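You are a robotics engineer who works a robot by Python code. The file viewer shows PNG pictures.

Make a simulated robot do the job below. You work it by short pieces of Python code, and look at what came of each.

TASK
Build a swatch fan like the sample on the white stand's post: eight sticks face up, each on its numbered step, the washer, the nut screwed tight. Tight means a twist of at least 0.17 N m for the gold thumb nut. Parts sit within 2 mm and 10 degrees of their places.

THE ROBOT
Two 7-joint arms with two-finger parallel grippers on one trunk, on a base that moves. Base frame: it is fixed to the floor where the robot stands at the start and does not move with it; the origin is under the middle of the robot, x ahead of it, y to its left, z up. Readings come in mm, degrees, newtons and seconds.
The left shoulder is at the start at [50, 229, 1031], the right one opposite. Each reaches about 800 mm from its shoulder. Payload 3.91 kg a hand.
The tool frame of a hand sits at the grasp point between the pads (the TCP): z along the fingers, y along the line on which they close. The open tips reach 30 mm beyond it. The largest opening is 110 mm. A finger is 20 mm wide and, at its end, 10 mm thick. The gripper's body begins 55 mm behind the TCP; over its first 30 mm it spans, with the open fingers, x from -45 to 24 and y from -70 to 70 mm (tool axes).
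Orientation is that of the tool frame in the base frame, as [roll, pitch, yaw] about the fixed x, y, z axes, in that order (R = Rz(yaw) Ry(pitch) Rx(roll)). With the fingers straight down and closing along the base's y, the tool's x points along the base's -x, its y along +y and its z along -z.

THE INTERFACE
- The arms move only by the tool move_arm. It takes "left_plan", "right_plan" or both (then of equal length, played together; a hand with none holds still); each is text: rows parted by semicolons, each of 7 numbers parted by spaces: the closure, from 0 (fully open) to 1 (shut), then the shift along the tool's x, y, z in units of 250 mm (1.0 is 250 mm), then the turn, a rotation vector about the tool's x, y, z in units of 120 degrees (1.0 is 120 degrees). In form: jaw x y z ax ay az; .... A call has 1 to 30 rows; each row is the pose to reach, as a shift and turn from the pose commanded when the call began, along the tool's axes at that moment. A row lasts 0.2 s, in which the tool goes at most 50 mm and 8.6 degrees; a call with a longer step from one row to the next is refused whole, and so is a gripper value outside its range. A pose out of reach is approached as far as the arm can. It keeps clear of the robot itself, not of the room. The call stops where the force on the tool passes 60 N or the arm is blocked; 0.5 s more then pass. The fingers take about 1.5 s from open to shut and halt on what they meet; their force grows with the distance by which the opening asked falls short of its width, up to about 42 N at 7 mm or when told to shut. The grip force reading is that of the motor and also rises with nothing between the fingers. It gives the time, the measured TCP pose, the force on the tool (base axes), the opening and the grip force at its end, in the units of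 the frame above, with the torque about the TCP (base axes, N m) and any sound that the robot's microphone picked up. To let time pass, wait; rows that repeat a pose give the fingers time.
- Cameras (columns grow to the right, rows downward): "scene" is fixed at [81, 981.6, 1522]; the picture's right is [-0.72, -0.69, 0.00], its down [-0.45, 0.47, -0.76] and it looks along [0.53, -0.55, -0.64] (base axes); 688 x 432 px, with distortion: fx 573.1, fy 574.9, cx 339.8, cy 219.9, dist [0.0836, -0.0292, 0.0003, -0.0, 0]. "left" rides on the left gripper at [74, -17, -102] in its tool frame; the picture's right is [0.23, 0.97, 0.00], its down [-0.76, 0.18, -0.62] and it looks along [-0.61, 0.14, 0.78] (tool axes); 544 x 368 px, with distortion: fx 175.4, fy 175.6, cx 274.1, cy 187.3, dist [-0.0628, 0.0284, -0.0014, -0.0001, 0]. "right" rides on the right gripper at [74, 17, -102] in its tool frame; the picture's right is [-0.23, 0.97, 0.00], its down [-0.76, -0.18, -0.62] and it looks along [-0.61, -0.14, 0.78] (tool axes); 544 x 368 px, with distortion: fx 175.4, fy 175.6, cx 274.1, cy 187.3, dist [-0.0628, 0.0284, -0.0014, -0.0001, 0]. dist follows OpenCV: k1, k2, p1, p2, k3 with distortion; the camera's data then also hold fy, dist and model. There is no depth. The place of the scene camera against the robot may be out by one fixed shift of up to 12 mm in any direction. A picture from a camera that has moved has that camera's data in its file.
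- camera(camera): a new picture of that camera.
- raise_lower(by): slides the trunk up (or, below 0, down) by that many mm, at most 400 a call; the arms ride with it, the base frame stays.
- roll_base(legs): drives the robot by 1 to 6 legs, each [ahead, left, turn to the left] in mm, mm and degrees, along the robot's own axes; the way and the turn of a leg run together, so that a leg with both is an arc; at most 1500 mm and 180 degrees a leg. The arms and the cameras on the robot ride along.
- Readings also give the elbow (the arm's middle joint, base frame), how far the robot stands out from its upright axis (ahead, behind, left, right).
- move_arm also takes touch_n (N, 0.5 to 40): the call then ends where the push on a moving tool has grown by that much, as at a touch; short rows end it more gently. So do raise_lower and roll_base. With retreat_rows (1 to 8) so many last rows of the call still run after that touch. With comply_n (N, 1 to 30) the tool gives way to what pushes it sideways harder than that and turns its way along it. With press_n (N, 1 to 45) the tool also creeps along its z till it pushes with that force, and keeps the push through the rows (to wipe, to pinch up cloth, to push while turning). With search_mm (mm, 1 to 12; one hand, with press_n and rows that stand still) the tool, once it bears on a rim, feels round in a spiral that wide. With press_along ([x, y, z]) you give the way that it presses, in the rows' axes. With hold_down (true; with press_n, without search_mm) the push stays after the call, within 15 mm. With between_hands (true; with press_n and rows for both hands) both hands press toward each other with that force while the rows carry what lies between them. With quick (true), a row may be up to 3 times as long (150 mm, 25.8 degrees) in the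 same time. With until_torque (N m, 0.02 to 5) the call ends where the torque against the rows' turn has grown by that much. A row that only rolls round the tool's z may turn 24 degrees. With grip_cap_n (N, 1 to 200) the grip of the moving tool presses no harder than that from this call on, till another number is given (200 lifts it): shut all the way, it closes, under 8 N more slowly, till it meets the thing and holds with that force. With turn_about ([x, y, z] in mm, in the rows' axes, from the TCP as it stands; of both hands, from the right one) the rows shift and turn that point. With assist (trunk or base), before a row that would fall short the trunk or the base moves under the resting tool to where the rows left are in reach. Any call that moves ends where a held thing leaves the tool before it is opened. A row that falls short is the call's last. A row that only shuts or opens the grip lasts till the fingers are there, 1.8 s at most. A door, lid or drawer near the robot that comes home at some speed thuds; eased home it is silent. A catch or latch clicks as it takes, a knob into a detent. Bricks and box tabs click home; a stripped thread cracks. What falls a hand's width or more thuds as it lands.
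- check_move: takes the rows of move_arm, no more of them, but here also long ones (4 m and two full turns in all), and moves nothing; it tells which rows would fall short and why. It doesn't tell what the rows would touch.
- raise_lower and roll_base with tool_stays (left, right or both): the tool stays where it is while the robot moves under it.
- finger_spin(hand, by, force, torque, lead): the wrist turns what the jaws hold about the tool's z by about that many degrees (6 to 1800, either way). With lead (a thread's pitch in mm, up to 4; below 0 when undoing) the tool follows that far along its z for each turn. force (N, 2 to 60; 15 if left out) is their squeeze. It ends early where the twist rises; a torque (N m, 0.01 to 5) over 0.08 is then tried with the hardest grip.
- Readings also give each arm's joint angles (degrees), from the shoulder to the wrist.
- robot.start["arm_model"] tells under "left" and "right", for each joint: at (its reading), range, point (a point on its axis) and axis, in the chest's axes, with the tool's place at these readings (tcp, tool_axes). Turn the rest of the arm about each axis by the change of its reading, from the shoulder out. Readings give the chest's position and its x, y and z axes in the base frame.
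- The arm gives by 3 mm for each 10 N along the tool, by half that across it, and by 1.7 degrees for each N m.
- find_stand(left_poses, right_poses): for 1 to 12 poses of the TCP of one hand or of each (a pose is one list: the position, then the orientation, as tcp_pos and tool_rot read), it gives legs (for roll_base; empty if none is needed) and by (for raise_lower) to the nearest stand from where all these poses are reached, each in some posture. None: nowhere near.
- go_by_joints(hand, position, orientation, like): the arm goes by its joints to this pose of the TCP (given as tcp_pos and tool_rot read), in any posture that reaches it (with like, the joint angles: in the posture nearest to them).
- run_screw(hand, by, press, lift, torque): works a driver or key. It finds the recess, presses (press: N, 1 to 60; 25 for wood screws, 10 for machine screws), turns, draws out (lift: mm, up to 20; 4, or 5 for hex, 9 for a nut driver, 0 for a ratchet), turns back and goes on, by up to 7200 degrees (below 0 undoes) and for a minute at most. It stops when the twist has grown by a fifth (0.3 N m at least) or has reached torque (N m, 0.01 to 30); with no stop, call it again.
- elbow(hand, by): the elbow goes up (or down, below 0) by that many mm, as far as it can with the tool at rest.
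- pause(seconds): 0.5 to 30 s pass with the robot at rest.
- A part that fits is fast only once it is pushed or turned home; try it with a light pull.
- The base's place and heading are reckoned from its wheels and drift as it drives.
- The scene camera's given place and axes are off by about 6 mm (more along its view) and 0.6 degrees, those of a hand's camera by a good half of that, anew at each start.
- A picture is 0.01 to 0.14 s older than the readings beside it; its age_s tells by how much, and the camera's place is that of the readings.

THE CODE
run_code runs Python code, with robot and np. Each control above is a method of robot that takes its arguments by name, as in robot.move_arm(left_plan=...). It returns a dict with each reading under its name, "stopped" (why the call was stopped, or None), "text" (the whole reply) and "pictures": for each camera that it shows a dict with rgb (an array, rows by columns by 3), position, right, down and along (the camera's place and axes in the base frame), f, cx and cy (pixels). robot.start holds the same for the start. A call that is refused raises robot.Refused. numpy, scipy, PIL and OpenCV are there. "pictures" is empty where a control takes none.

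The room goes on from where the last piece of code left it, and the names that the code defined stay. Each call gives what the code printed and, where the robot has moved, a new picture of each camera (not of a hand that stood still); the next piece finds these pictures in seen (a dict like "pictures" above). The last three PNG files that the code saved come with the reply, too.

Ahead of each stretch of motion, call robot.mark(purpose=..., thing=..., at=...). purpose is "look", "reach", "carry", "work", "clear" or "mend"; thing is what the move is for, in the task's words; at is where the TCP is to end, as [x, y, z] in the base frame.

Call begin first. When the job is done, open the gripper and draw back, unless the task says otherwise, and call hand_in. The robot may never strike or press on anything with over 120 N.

Request:
begin()

```text
The code runs in /workdir/runs/start0.
t: 0.0
left_tcp_pos: [296.2, 421.9, 1134.0]
left_tool_rot: [-180.0, 0.1, -179.9]
left_wrist_force: [0.0, -0.2, 0.8]
left_torque: [0.03, -0.02, 0.01]
left_finger_gap: 109.8
left_grip_force: 0.0
left_joint angles: [14.6, 125.7, 12.3, 98.5, 130.9, -108.9, 14.9]
left_elbow: [24.1, 478.9, 1213.9]
right_tcp_pos: [348.8, 49.5, 1150.0]
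right_tool_rot: [179.9, 0.0, 180.0]
right_wrist_force: [-0.6, -0.5, 0.0]
right_torque: [-0.03, 0.0, 0.01]
right_finger_gap: 110.1
right_grip_force: 0.1
right_joint angles: [122.4, 0.8, -70.7, 73.7, -61.3, 115.2, -94.9]
right_elbow: [309.5, -219.6, 1204.3]
trunk travel left (down, up): [-251.0, 252.0]
robot x, y, heading: [-2.1, 0.6, -0.1]
stands out: [394.0, 295.0, 547.0, 295.0]
chest position: [0.2, -0.1, 1030.3]
chest axes: [[1.0, 0.0, 0.0], [0.0, 1.0, 0.0], [0.0, 0.0, 1.0]]
at 0 s; pictures: scene, right, left
```

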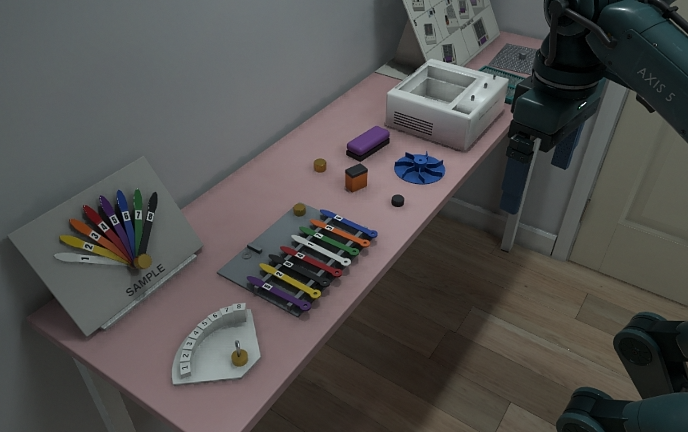

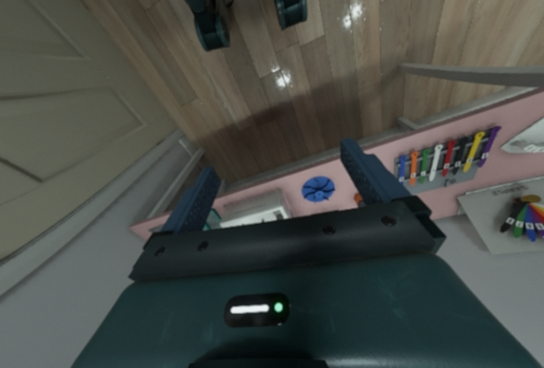

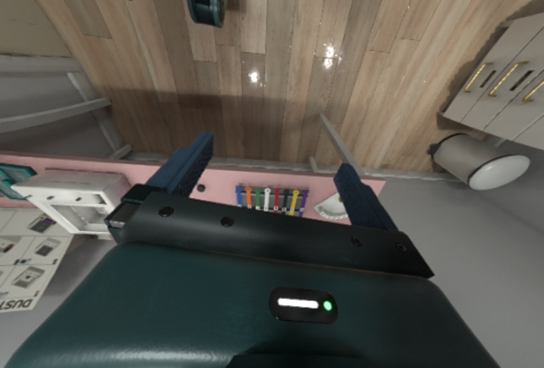

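```python
import cv2, json
from PIL import Image
s=robot.start
print(s.keys())
print(s['arm_model'])
for k,p in s['pictures'].items():
    print(k,{a:b for a,b in p.items() if a!='rgb'})
def crop(p,x0,y0,x1,y1,sc,name):
    im=p['rgb'] if isinstance(p,dict) else p
    c=cv2.resize(np.ascontiguousarray(im[y0:y1,x0:x1]),None,fx=sc,fy=sc,interpolation=cv2.INTER_CUBIC)
    Image.fromarray(c).save(name)
sc=s['pictures']['scene']
crop(sc,30,160,210,320,6,'a.png')
crop(sc,205,185,395,330,6,'b.png')
crop(sc,155,285,285,400,8,'c.png')
```

```text
dict_keys(['stopped', 'text', 't', 'left_tcp_pos', 'left_tool_rot', 'left_wrist_force', 'left_torque', 'left_finger_gap', 'left_grip_force', 'left_joint angles', 'left_elbow', 'right_tcp_pos', 'right_tool_rot', 'right_wrist_force', 'right_torque', 'right_finger_gap', 'right_grip_force', 'right_joint angles', 'right_elbow', 'trunk travel left (down, up)', 'robot x, y, heading', 'stands out', 'chest position', 'chest axes', 'pictures', 'arm_model'])
{'left': {'at': [14.56, 125.7, 12.28, 98.49, 130.87, -108.89, 14.91], 'range': [[-66.0, 170.0], [-23.0, 147.0], [-147.0, 147.0], [2.0, 144.0], [-164.0, 164.0], [-115.0, 115.0], [-172.0, 172.0]], 'point': [[50.0, 164.6, 0.0], [50.0, 229.0, 0.0], [36.4, 304.5, 52.5], [22.6, 478.3, 183.4], [110.1, 470.7, 226.9], [296.6, 421.2, 293.2], [296.6, 421.2, 238.2]], 'axis': [[0.0, -1.0, 0.0], [0.9679, 0.0, 0.2514], [0.1467, -0.812, -0.5649], [0.4053, 0.5702, -0.7145], [-0.9141, 0.2426, -0.3249], [-0.2562, -0.9666, -0.001], [-0.0014, -0.0006, 1.0]], 'slides': [False, False, False, False, False, False, False], 'tcp': [296.8, 421.3, 103.2], 'tool_axes': [[-1.0, -0.0012, -0.0014], [-0.0012, 1.0, 0.0006], [0.0014, 0.0006, -1.0]]}, 'right': {'at': [122.42, 0.82, -70.69, 73.69, -61.34, 115.16, -94.9], 'range':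 [[-66.0, 170.0], [-23.0, 147.0], [-147.0, 147.0], [2.0, 144.0], [-164.0, 164.0], [-115.0, 115.0], [-172.0, 172.0]], 'point': [[50.0, -164.6, 0.0], [50.0, -229.0, 0.0], [128.5, -230.3, 49.9], [308.3, -214.5, 171.9], [332.9, -133.6, 221.4], [348.8, 50.4, 308.2], [348.8, 50.4, 253.2]], 'axis': [[0.0, -1.0, 0.0], [0.5361, 0.0, -0.8442], [0.8441, -0.0142, 0.536], [-0.5099, -0.3306, 0.7942], [0.0778, 0.9017, 0.4253], [-0.9963, 0.0859, 0.0001], [0.0, 0.0002, -1.0]], 'slides': [False, False, False, False, False, False, False], 'tcp': [348.8, 50.4, 118.2], 'tool_axes': [[-1.0, 0.0004, 0.0], [0.0004, 1.0, 0.0002], [0.0, 0.0002, -1.0]]}}
scene {'position': array([  81. ,  981.6, 1522. ]), 'right': array([-0.721 , -0.6929,  0.    ]), 'down': array([-0.4468,  0.465 , -0.7643]), 'along': array([ 0.5296, -0.5511, -0.6448]), 'f': 573.1, 'cx': 339.8, 'cy': 219.9, 'fy': 574.9, 'dist': array([ 0.0836, -0.0292,  0.0003, -0.    ,  0.    ]), 'model': 'radial', 'age_s': 0.111}
right {'position': array([ 275.6,   68.1, 1251.3]), 'right': array([2.279e-01, 9.737e-01, 4.000e-04]), 'down': array([ 0.7616, -0.1785,  0.6229]), 'along': array([ 0.6066, -0.1416, -0.7822]), 'f': 175.4, 'cx': 274.1, 'cy': 187.3, 'fy': 175.6, 'dist': array([-0.0628,  0.0284, -0.0014, -0.0001,  0.    ]), 'model': 'radial', 'age_s': 0.111}
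left {'position': array([ 222.9,  403.1, 1235.3]), 'right': array([-2.279e-01,  9.737e-01,  2.000e-04]), 'down': array([0.7607, 0.1779, 0.6243]), 'along': array([ 0.6078,  0.1425, -0.7812]), 'f': 175.4, 'cx': 274.1, 'cy': 187.3, 'fy': 175.6, 'dist': array([-0.0628,  0.0284, -0.0014, -0.0001,  0.    ]), 'model': 'radial', 'age_s': 0.118}
at 0 s; pictures: a.png, b.png, c.png
```

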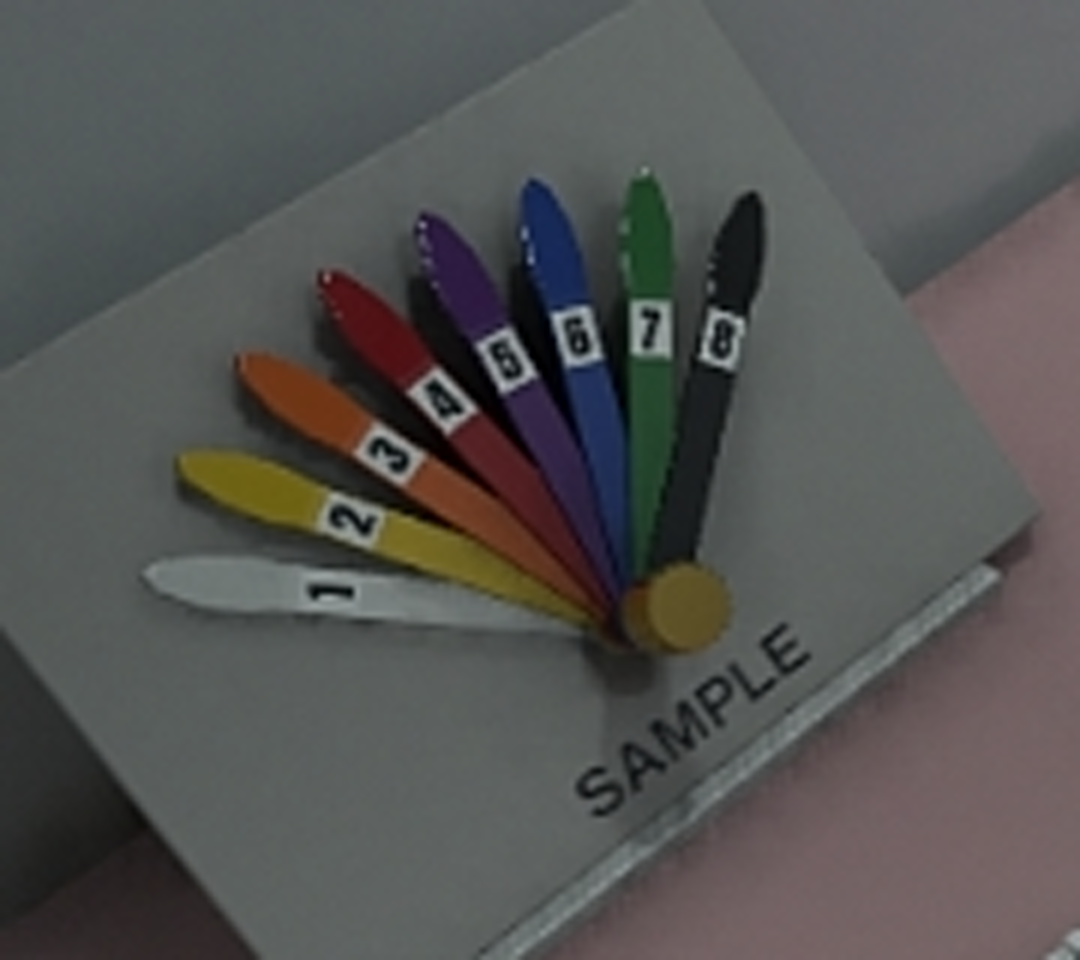

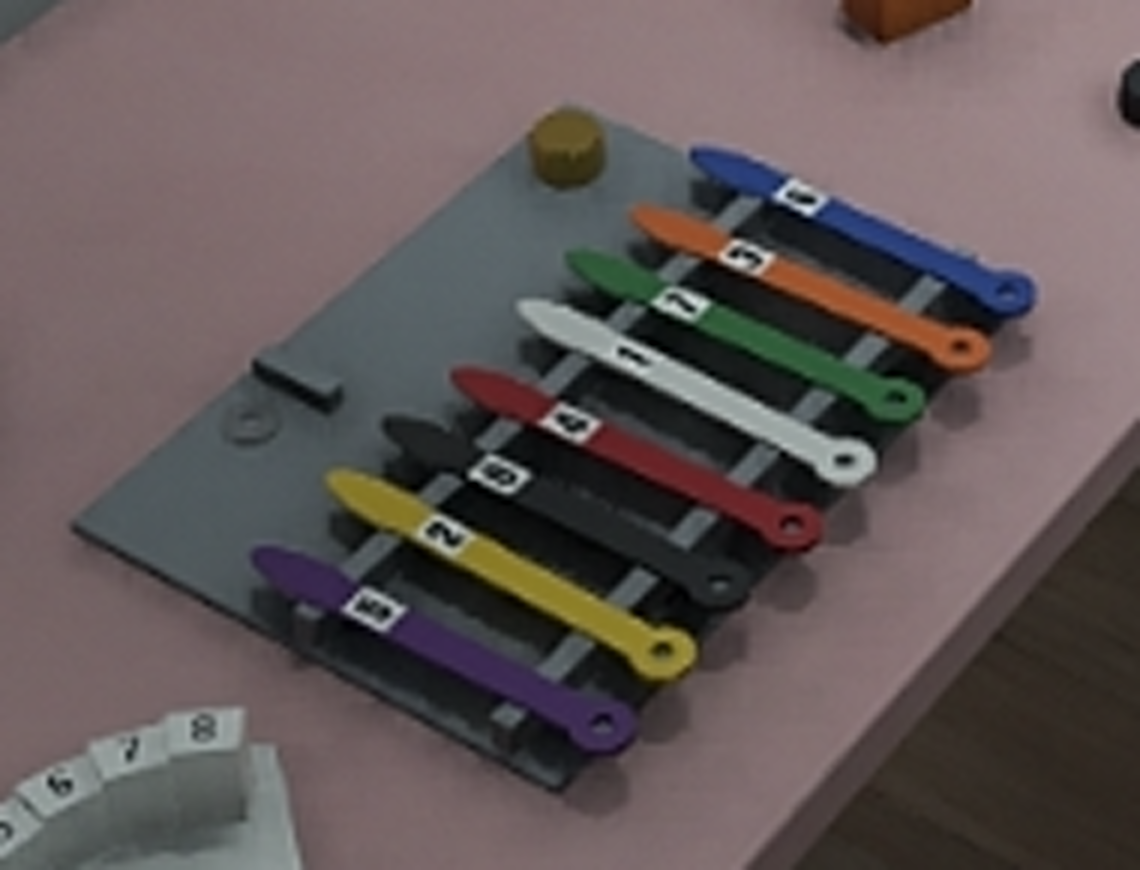

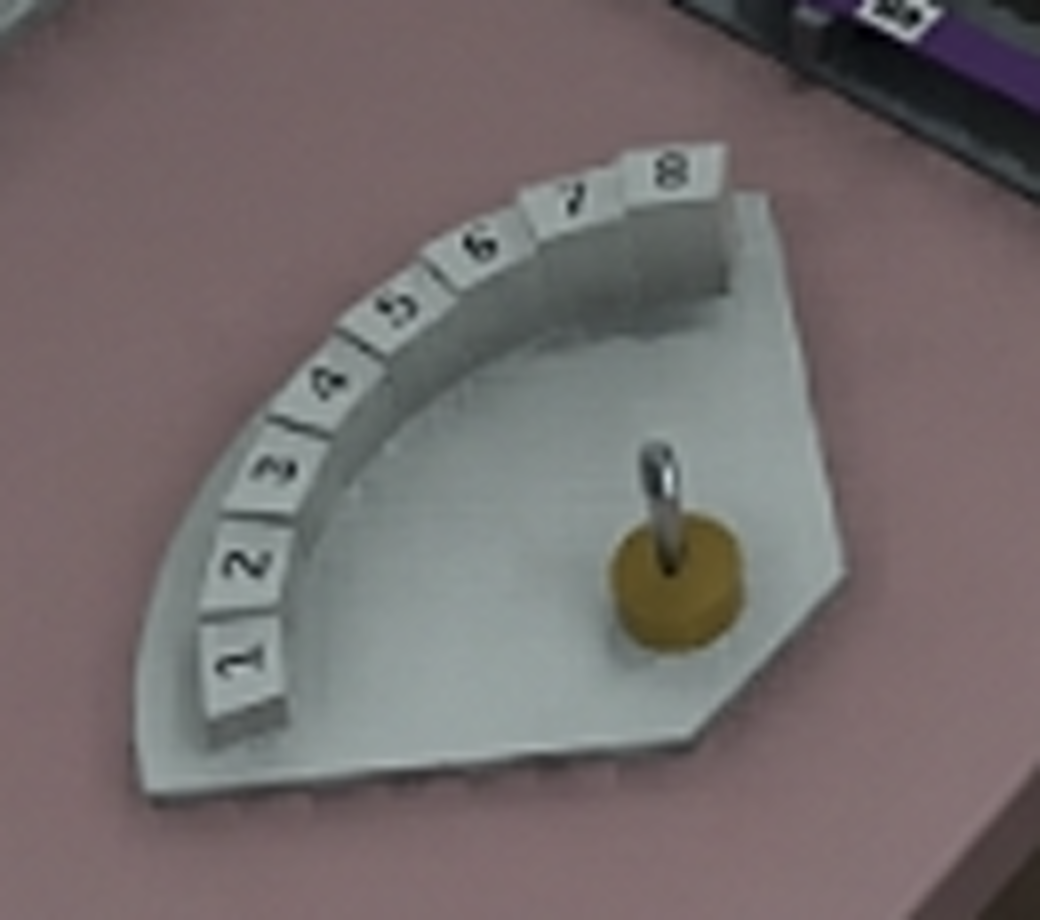

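```python
def getpic(cam,n=1):
    ims=[]
    for i in range(n):
        r=robot.camera(camera=cam)
        p=r['pictures'][cam]
        ims.append(p['rgb'].astype(np.float32))
    p=dict(p); p['f32']=np.mean(ims,0); p['rgb']=np.clip(p['f32']+0.5,0,255).astype(np.uint8)
    p['t']=r.get('t')
    return p
def K(p): return np.array([[p['f'],0,p['cx']],[0,p['fy'],p['cy']],[0,0,1.]])
def Rc(p): return np.array([p['right'],p['down'],p['along']]).T
def ray(p,u,v):
    x=cv2.undistortPointsIter(np.array([[[u,v]]],float),K(p),np.array(p['dist'],float),None,None,(cv2.TERM_CRITERIA_COUNT|cv2.TERM_CRITERIA_EPS,100,1e-10))[0,0]
    d=Rc(p)@np.array([x[0],x[1],1.]); return d/np.linalg.norm(d)
def onz(p,u,v,z):
    d=ray(p,u,v); o=np.array(p['position']); return o+d*(z-o[2])/d[2]
def proj(p,P):
    P=np.atleast_2d(np.array(P,float))
    c=(P-p['position'])@Rc(p)
    uv,_=cv2.projectPoints(c.reshape(-1,1,3),np.zeros(3),np.zeros(3),K(p),np.array(p['dist'],float))
    return uv.reshape(-1,2)
def tri(obs):
    A=np.zeros((3,3));b=np.zeros(3)
    for p,u,v in obs:
        d=ray(p,u,v);M=np.eye(3)-np.outer(d,d);A+=M;b+=M@p['position']
    X=np.linalg.solve(A,b)
    return X,[np.linalg.norm(np.cross(X-p['position'],ray(p,u,v))) for p,u,v in obs]
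def view(p,x0,y0,x1,y1,sc,name,gain=1.0,step=10,pts=None,gamma=1.0):
    im=p['f32'] if 'f32' in p else p['rgb'].astype(np.float32)
    c=cv2.resize(np.ascontiguousarray(im[y0:y1,x0:x1]),None,fx=sc,fy=sc,interpolation=cv2.INTER_CUBIC)
    c=np.clip(255*np.clip(c*gain/255,0,1)**gamma,0,255).astype(np.uint8).copy()
    for u in range((x0//step+1)*step,x1,step):
        X=int((u-x0+0.5)*sc); cv2.line(c,(X,0),(X,8),(255,255,0),1); cv2.putText(c,str(u),(X-12,20),0,0.38,(255,255,0),1)
    for v in range((y0//step+1)*step,y1,step):
        Y=int((v-y0+0.5)*sc); cv2.line(c,(0,Y),(8,Y),(255,255,0),1); cv2.putText(c,str(v),(10,Y+4),0,0.38,(255,255,0),1)
    if pts is not None:
        for q in np.atleast_2d(pts):
            X=(q[0]-x0+0.5)*sc-0.5;Y=(q[1]-y0+0.5)*sc-0.5
            if abs(X)<1e4 and abs(Y)<1e4: cv2.circle(c,(int(round(X)),int(round(Y))),1,(0,255,255),-1)
    Image.fromarray(c).save(name)
np.set_printoptions(precision=2,suppress=True,linewidth=150)
S0=getpic('scene',8);L0=getpic('left',6);R0=getpic('right',6)
print(S0['t'])
view(S0,290,140,430,230,8,'a.png',1.6)
view(L0,180,160,400,240,6,'b.png',1.2)
view(R0,380,100,544,260,7,'c.png',1.3)
```

```text
None
at 0 s; pictures: a.png, b.png, c.png
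```

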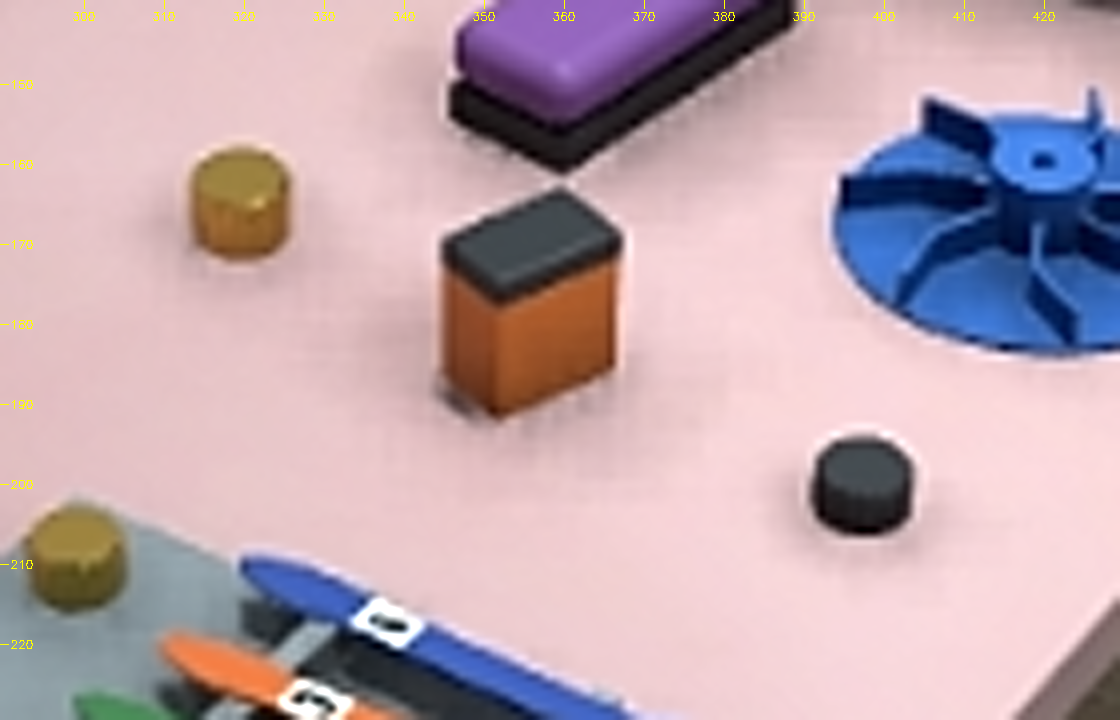

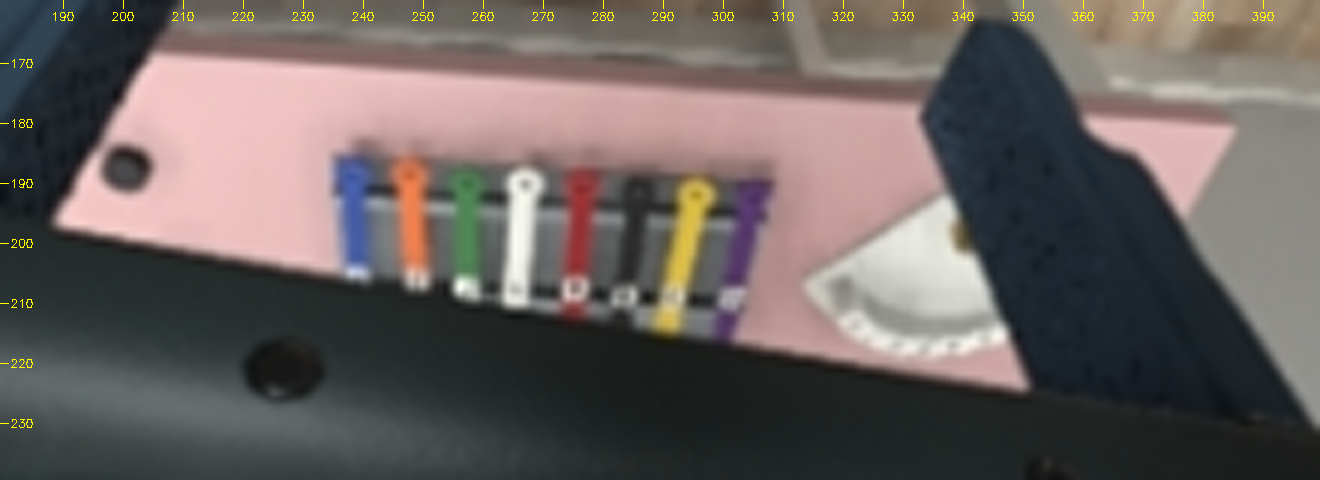

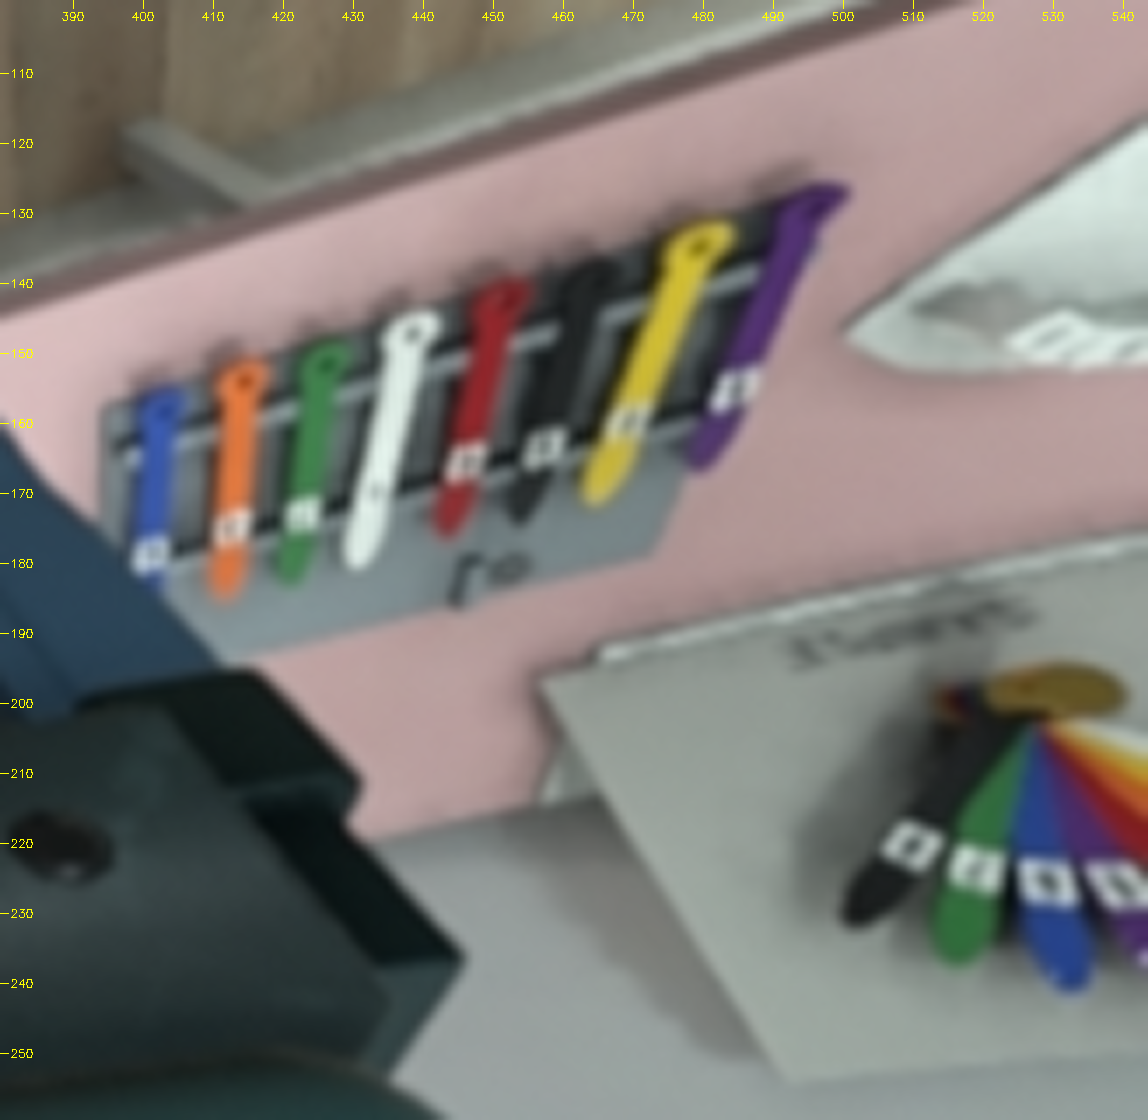

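```python
def b2(x,y): return (205+(x+.5)/6-.5,185+(y+.5)/6-.5)
def l2(x,y): return (180+(x+.5)/6-.5,160+(y+.5)/6-.5)
def r2(x,y): return (380+(x+.5)/7-.5,100+(y+.5)/7-.5)
H={6:((1009,291),(352,174),(165,411)),3:((961,346),(410,175),(245,381)),7:((897,398),(467,184),(326,364)),1:((846,461),(525,184),(412,333)),4:((792,525),(582,184),(505,299)),2:((662,651),(696,194),(700,246)),5:((603,724),(754,194),(815,205))}
for k,(a,b,c) in H.items():
    print(k,tri([(S0,*b2(*a)),(L0,*l2(*b)),(R0,*r2(*c))]), tri([(L0,*l2(*b)),(R0,*r2(*c))])[0])
view(S0,210,230,290,290,14,'a.png',1.8)
view(S0,160,290,280,395,10,'b.png',1.4)
```

```text
6 (array([584.81, 370.5 , 820.58]), [np.float64(2.7527534889733776), np.float64(7.593711529018676), np.float64(5.33959827864241)]) [589.28 373.24 813.38]
3 (array([578.11, 399.66, 820.85]), [np.float64(2.9949359616891216), np.float64(7.408417950036937), np.float64(4.811673390345138)]) [582.51 402.89 813.32]
7 (array([576.99, 429.4 , 820.95]), [np.float64(2.5618013020598918), np.float64(7.1621297400280906), np.float64(5.034028566190654)]) [581.36 432.88 813.81]
1 (array([570.21, 458.67, 820.63]), [np.float64(2.272251208389496), np.float64(6.990270462975142), np.float64(5.196188697230813)]) [574.64 462.54 813.55]
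4 (array([563.17, 487.88, 820.81]), [np.float64(2.108685323954778), np.float64(6.663203753133354), np.float64(4.843563091597904)]) [566.45 491.31 815.01]
2 (array([555.96, 546.98, 821.1 ]), [np.float64(1.6305449179869242), np.float64(6.659694123743951), np.float64(5.47860609415428)]) [560.01 551.65 814.68]
5 (array([548.57, 576.22, 821.33]), [np.float64(1.5160417423956412), np.float64(6.39647022488469), np.float64(5.345997791361575)]) [552.77 581.48 814.69]
at 0 s; pictures: a.png, b.png
```

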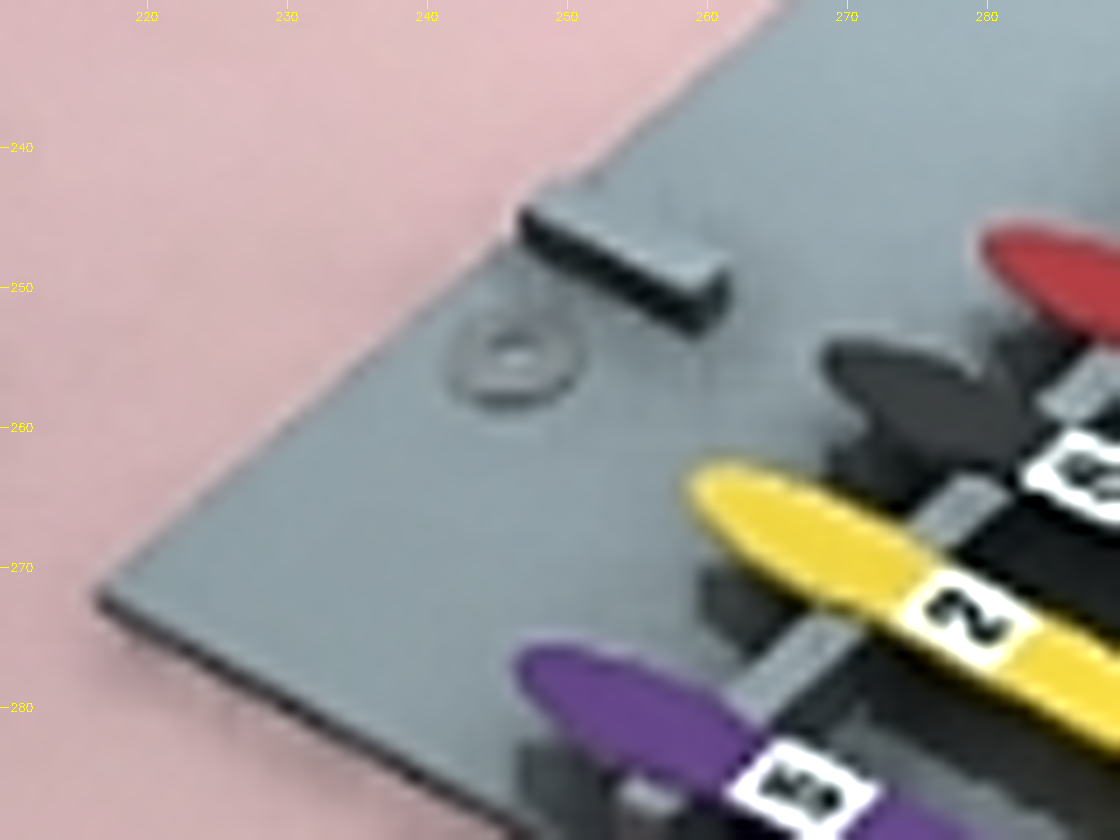

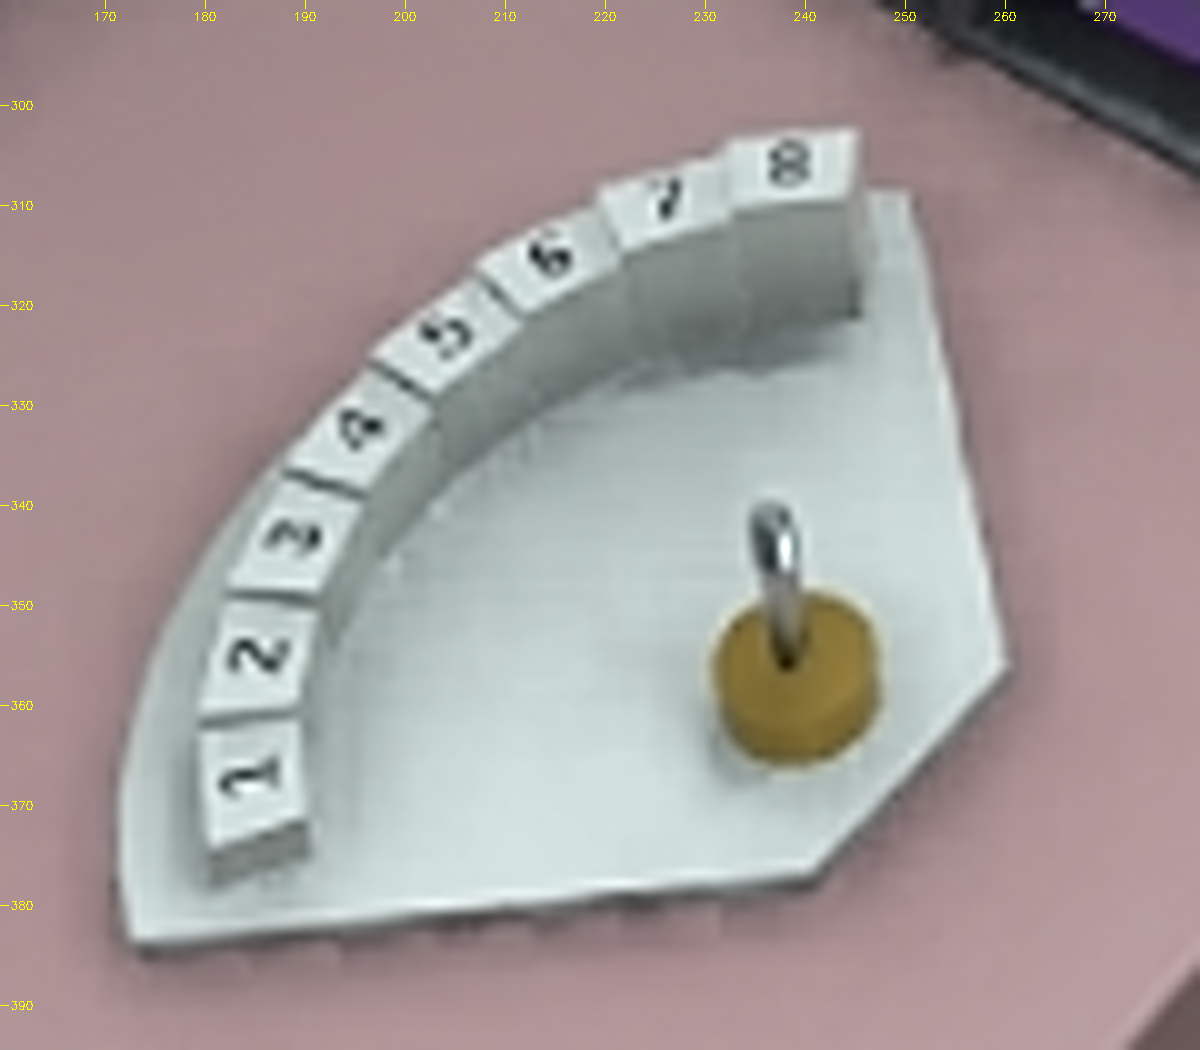

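```python
def ortho(p,z,x0,x1,y0,y1,res,name=None,gain=1.4,step=20,pts=None):
    # up = +x, left = +y
    xs=np.arange(x1,x0,-res); ys=np.arange(y1,y0,-res)
    Y,X=np.meshgrid(ys,xs)
    P=np.stack([X,Y,np.full_like(X,z)],-1).reshape(-1,3).astype(float)
    c=(P-p['position'])@Rc(p)
    x=c[:,0]/c[:,2];y=c[:,1]/c[:,2];r2=x*x+y*y
    k1,k2,p1,p2,k3=p['dist']
    rad=1+k1*r2+k2*r2*r2
    u=p['f']*(x*rad+2*p1*x*y+p2*(r2+2*x*x))+p['cx']; v=p['fy']*(y*rad+p1*(r2+2*y*y)+2*p2*x*y)+p['cy']
    u[c[:,2]<=0]=-10
    im=p['f32'] if 'f32' in p else p['rgb'].astype(np.float32)
    o=cv2.remap(im,u.reshape(X.shape).astype(np.float32),v.reshape(X.shape).astype(np.float32),cv2.INTER_CUBIC)
    if name:
        c=np.clip(o*gain,0,255).astype(np.uint8).copy()
        for xx in range(int(x0//step+1)*step,int(x1),step):
            r=int((x1-xx)/res);cv2.line(c,(0,r),(8,r),(255,255,0),1);cv2.putText(c,str(xx),(10,r+4),0,0.38,(255,255,0),1)
        for yy in range(int(y0//step+1)*step,int(y1),step):
            q=int((y1-yy)/res);cv2.line(c,(q,0),(q,8),(255,255,0),1);cv2.putText(c,str(yy),(q-12,20),0,0.38,(255,255,0),1)
        if pts is not None:
            for q in np.atleast_2d(pts): cv2.circle(c,(int(round((y1-q[1])/res)),int(round((x1-q[0])/res))),1,(0,255,255),-1)
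        Image.fromarray(c).save(name)
    return o
ortho(S0,820.,480.,820.,300.,860.,0.5,'a.png')
def c2(x,y): return (160+(x+.5)/10-.5,290+(y+.5)/10-.5)
print('post base',onz(S0,*c2(790,655),820))
for z in (840,845,850,855): print('post top',z,onz(S0,*c2(771,520),z))
steps=[(250,778),(258,657),(295,540),(360,428),(446,337),(549,258),(666,199),(790,163)]
for i,q in enumerate(steps): print(i+1,onz(S0,*c2(*q),820+3*i))
```

```text
post base [551.56 707.85 820.  ]
post top 840 [559.05 702.7  840.  ]
post top 845 [555.55 704.74 845.  ]
post top 850 [552.04 706.79 850.  ]
post top 855 [548.54 708.83 855.  ]
1 [591.15 774.44 820.  ]
2 [605.81 762.54 823.  ]
3 [617.28 747.7  826.  ]
4 [625.34 730.02 829.  ]
5 [628.   711.96 832.  ]
6 [626.94 693.08 835.  ]
7 [621.06 674.77 838.  ]
8 [610.61 658.38 841.  ]
at 0 s; pictures: a.png
```

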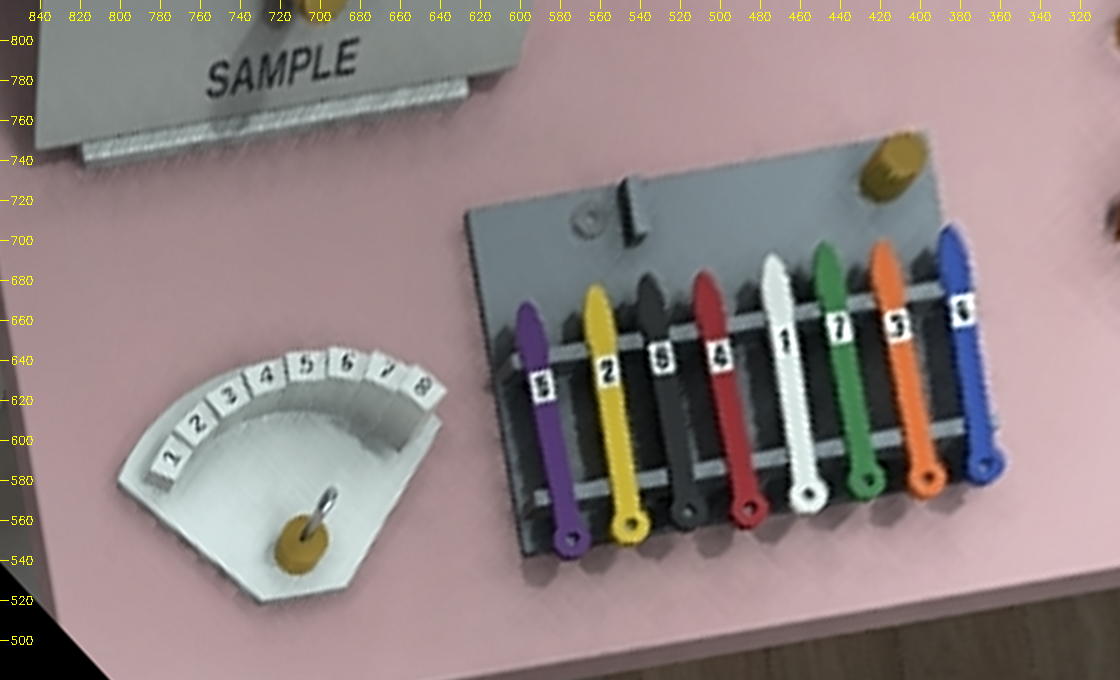

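```python
from scipy.spatial.transform import Rotation as Rot
def Rrpy(r): return Rot.from_euler('xyz',r,degrees=True).as_matrix()
def Rdown(h): return Rrpy([180,0,180+h])
print(Rdown(0))
poses=[[622,468,846,180,0,189],[578,752,846,180,0,239],[592,675,900,180,0,140],[745,400,835,180,0,189],[725,555,832,180,0,99],[636,378,846,180,0,189]]
print(robot.find_stand(left_poses=poses)['text'])
robot.mark(purpose='reach',thing='stick 1',at=[622,468,846])
r=robot.roll_base(legs=[[85,288,-15]])
print(r['text'])
last=r
```

```text
[[-1.  0.  0.]
 [ 0.  1.  0.]
 [ 0.  0. -1.]]
legs: [[225.0, 150.0, 0.0]]
by: 0.0
t: 3.2
left_tcp_pos: [511.6, 612.0, 1134.0]
left_tool_rot: [179.9, 0.1, 165.4]
left_wrist_force: [0.0, -0.7, 0.0]
left_torque: [0.01, -0.03, -0.01]
left_finger_gap: 109.8
left_grip_force: 0.1
left_joint angles: [14.5, 125.7, 12.3, 98.5, 130.9, -108.9, 14.9]
left_elbow: [263.6, 733.5, 1215.1]
right_tcp_pos: [470.3, 239.6, 1151.2]
right_tool_rot: [-179.9, 0.0, 165.5]
right_wrist_force: [-0.1, -0.2, 0.2]
right_torque: [-0.01, 0.0, 0.0]
right_finger_gap: 110.1
right_grip_force: 0.0
right_joint angles: [122.4, 0.8, -70.7, 73.7, -61.3, 115.2, -94.9]
right_elbow: [365.3, -4.1, 1203.4]
trunk travel left (down, up): [-251.0, 252.0]
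robot x, y, heading: [117.2, 278.8, -14.6]
stands out: [394.0, 295.0, 547.0, 295.0]
chest position: [119.3, 278.7, 1029.8]
chest axes: [[0.9681, -0.2506, 0.0002], [0.2506, 0.9681, 0.0005], [-0.0003, -0.0004, 1.0]]
at 3 s; pictures: scene, right, left
```

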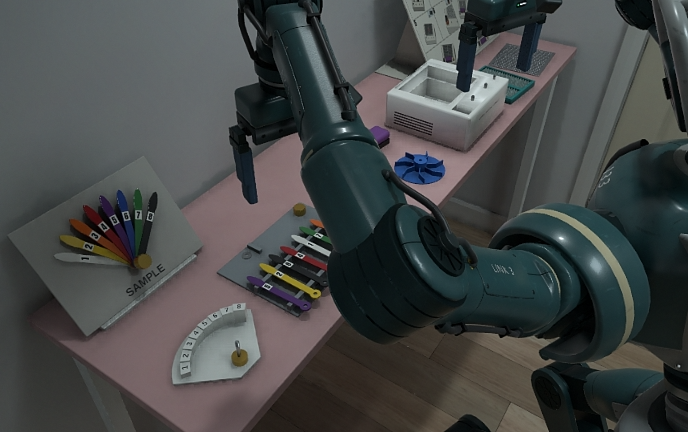

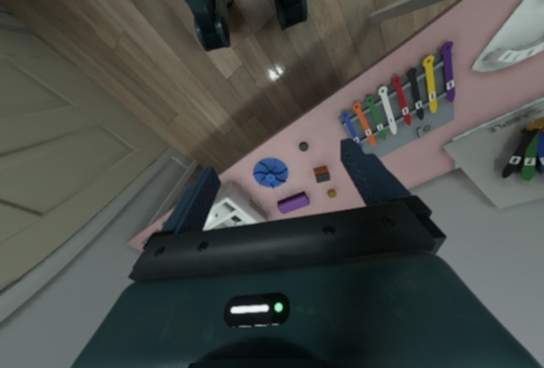

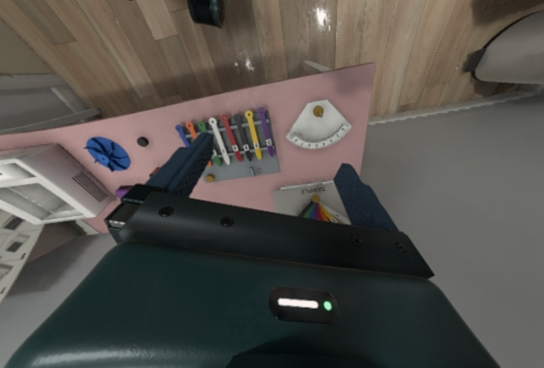

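```python
def pose_of(r,h='left'): return np.array(r[h+'_tcp_pos'],float),Rrpy(r[h+'_tool_rot'])
def snap(n=6):
    p=getpic('left',n); p['tcp'],p['R']=pose_of(last); p['gap']=last['left_finger_gap']; p['q']=last['left_joint angles']; return p
L1=snap(); R1=getpic('right',4)
print({a:b for a,b in L1.items() if a not in('rgb','f32')})
print(L1['R'].T@(L1['position']-L1['tcp'])); print(np.round(L1['R'].T@Rc(L1),4).tolist())
L0['tcp'],L0['R']=pose_of(robot.start); L0['gap']=109.8
print(L0['R'].T@(L0['position']-L0['tcp'])); print(np.round(L0['R'].T@Rc(L0),4).tolist())
print(robot.camera(camera='left')['text'])
view(L1,160,90,380,200,6,'a.png',1.2)
ortho(L1,818.,480.,820.,300.,860.,0.5,'b.png',1.2)
```

```text
{'position': array([ 435.5,  613. , 1236.2]), 'right': array([ 0.02,  1.  , -0.  ]), 'down': array([ 0.78, -0.02,  0.62]), 'along': array([ 0.62, -0.01, -0.78]), 'f': 175.4, 'cx': 274.1, 'cy': 187.3, 'fy': 175.6, 'dist': array([-0.06,  0.03, -0.  , -0.  ,  0.  ]), 'model': 'radial', 'age_s': 0.1, 't': None, 'tcp': array([ 511.6,  612. , 1134. ]), 'R': array([[-0.97,  0.25,  0.  ],
       [ 0.25,  0.97,  0.  ],
       [-0.  ,  0.  , -1.  ]]), 'gap': 109.8, 'q': [14.5, 125.7, 12.3, 98.5, 130.9, -108.9, 14.9]}
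[  73.72  -18.04 -102.36]
[[0.2293, -0.7623, -0.6052], [0.9733, 0.1808, 0.1412], [0.0018, -0.6215, 0.7834]]
[  73.16  -18.67 -101.43]
[[0.2262, -0.7621, -0.6067], [0.9741, 0.1766, 0.1414], [-0.0006, -0.623, 0.7823]]
taken
at 3 s; pictures: a.png, b.png
```

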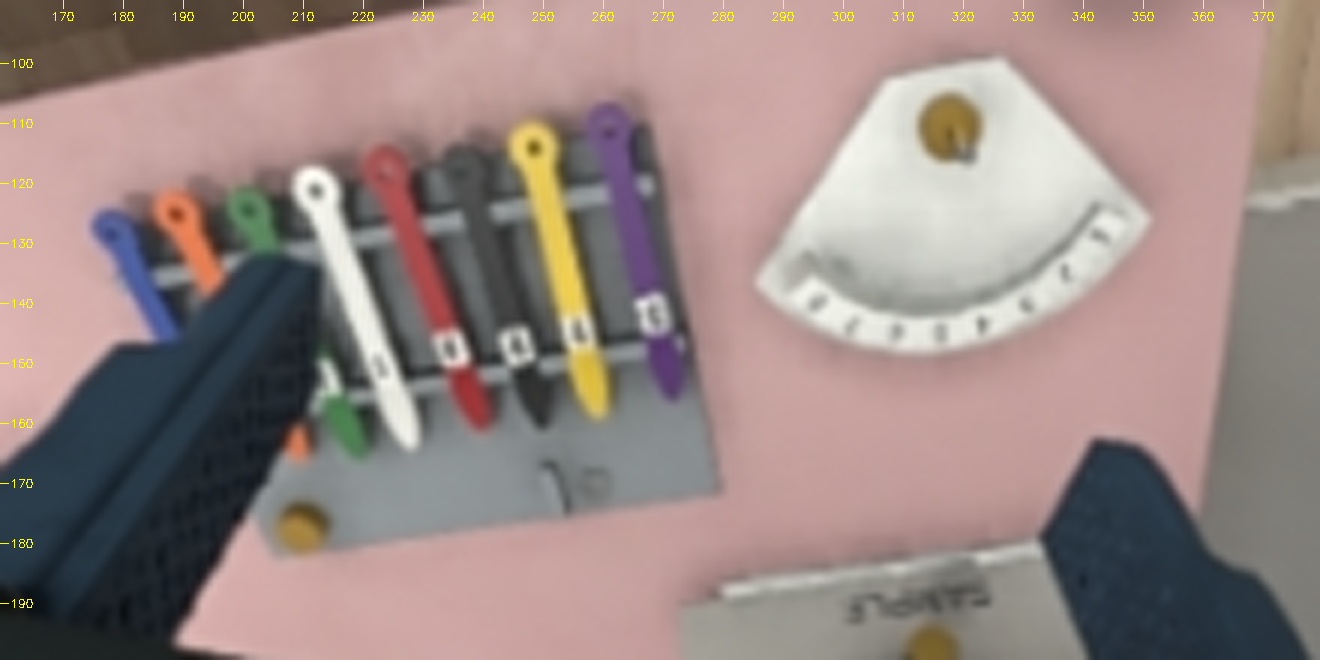

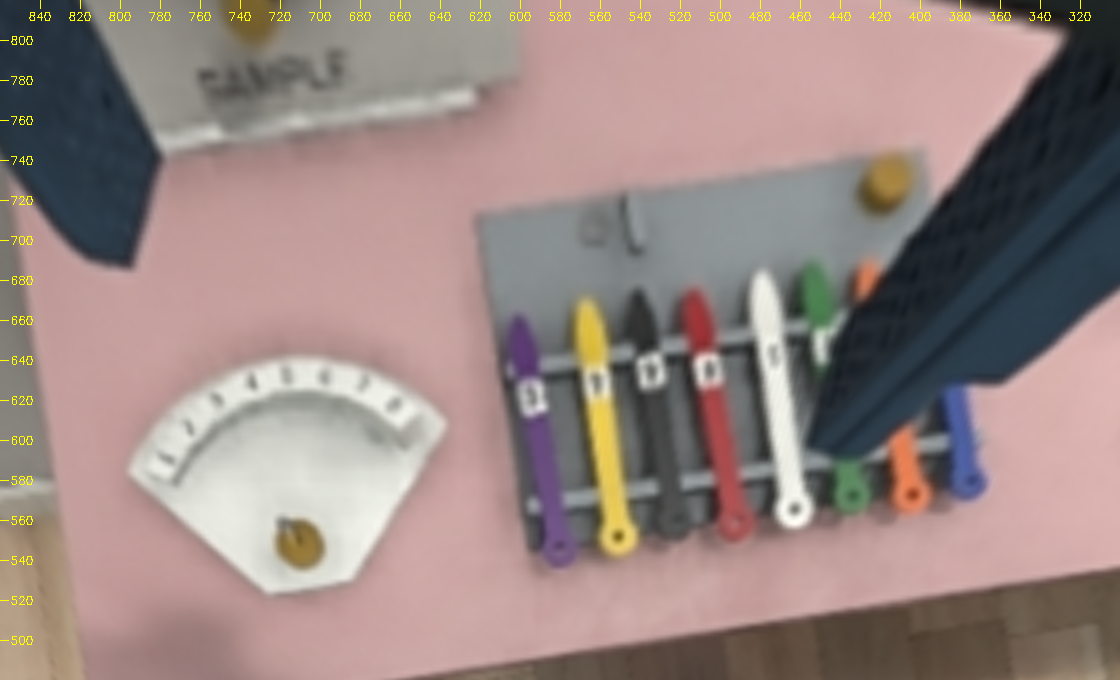

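```python
from scipy.spatial.transform import Slerp
LOG=[]
cmd={'p':np.array(last['left_tcp_pos'],float),'R':Rdown(-14.55),'jaw':0.0}
def rows_for(poses,jaws,p0=None,R0_=None):
    p0=cmd['p'] if p0 is None else p0; R0_=cmd['R'] if R0_ is None else R0_
    out=[]
    for (p,R),j in zip(poses,jaws):
        d=R0_.T@(p-p0)/250; a=np.degrees(Rot.from_matrix(R0_.T@R).as_rotvec())/120
        out.append(' '.join(['%.4f'%j]+['%.5f'%x for x in list(d)+list(a)]))
    return '; '.join(out)
def path(wps,vmax=38.,wmax=7.0,nmin=2,smooth=0):
    # wps: list of (p,R); eased sampling along the polyline
    P=[cmd['p']]+[np.array(w[0],float) for w in wps]; Rs=[cmd['R']]+[w[1] for w in wps]
    T=[0]
    for i in range(1,len(P)):
        ang=np.degrees(Rot.from_matrix(Rs[i-1].T@Rs[i]).magnitude())
        T.append(T[-1]+max(np.linalg.norm(P[i]-P[i-1])/vmax,ang/wmax,1e-4))
    T=np.array(T); sl=Slerp(T,Rot.from_matrix(Rs)); P=np.array(P)
    n=max(nmin,int(np.ceil(T[-1]+1.0)))
    w=np.ones(n)
    if n>=3: w[0]=w[-1]=0.5
    ts=np.clip(np.cumsum(w)/w.sum()*T[-1],0,T[-1])
    return [(np.array([np.interp(t,T,P[:,k]) for k in range(3)]),sl([t]).as_matrix()[0]) for t in ts]
def brief(r):
    print('t',r['t'],'stop',r['stopped'],'pos',r['left_tcp_pos'],'rot',r['left_tool_rot'],'F',r['left_wrist_force'],'T',r['left_torque'],'gap',r['left_finger_gap'],'grip',r['left_grip_force'])
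    print('   q',r['left_joint angles'],'elbow',r['left_elbow'],'chest',r['chest position'],'cmd',cmd['p'])
    for l in r['text'].split('\n'):
        if not l.startswith(('t:','left_','right_','trunk','robot x','stands','chest')) or 'mean' in l: print('   >',l)
def go(wps,jaw=None,jaw_span=(0,1),check=True,vmax=38.,wmax=7.,nmin=2,hold=0,**kw):
    global last
    ps=path(wps,vmax,wmax,nmin); n=len(ps)
    j0=cmd['jaw']; j1=j0 if jaw is None else jaw
    js=[j0+(j1-j0)*np.clip(((i+1)/n-jaw_span[0])/max(jaw_span[1]-jaw_span[0],1e-6),0,1) for i in range(n)]
    ps=ps+[ps[-1]]*hold; js=js+[j1]*hold
    plan=rows_for(ps,js)
    if check:
        c=robot.check_move(left_plan=plan); print('check:',c['text'][:300])
        if check=='only': return c
    r=robot.move_arm(left_plan=plan,**kw); last=r
    cmd['jaw']=j1
    if r['stopped']: cmd['p'],_=pose_of(r); cmd['R']=ps[-1][1] if np.degrees(Rot.from_matrix(_.T@ps[-1][1]).magnitude())<0.6 else _
    else: cmd['p'],cmd['R']=ps[-1]
    LOG.append((dict(cmd),{k:v for k,v in r.items() if k!='pictures'},{k:v for k,v in r['pictures'].get('left',{}).items() if k!='rgb'}))
    brief(r); return r
def jaw_for(g): return 1-g/110.
go([([618,470,900],Rdown(8.))],jaw=jaw_for(24),jaw_span=(0,0.6),check='only')
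robot.mark(purpose='reach',thing='stick 1',at=[618,470,846])
r=go([([618,470,900],Rdown(8.))],jaw=jaw_for(24),jaw_span=(0,0.6),check=False)
L2=snap(8)
view(L2,130,40,544,260,3,'a.png',1.2,20)
ortho(L2,818.,500.,760.,340.,620.,0.25,'b.png',1.2)
```

```text
check: every row is in reach
t 5.5 stop None pos [619.0, 469.9, 898.6] rot [179.9, 0.1, -171.8] F [-0.4, -0.3, -0.3] T [0.0, -0.01, 0.02] gap 23.5 grip 0.1
   q [-34.9, 134.5, 25.3, 106.4, 121.4, -65.2, 55.4] elbow [418.1, 663.5, 1206.0] chest [119.6, 279.2, 1030.3] cmd [618. 470. 900.]
   > left joints allow a turn about the tool's z of: [230.0, -120.0]
at 5 s; pictures: scene, left, a.png, b.png
```

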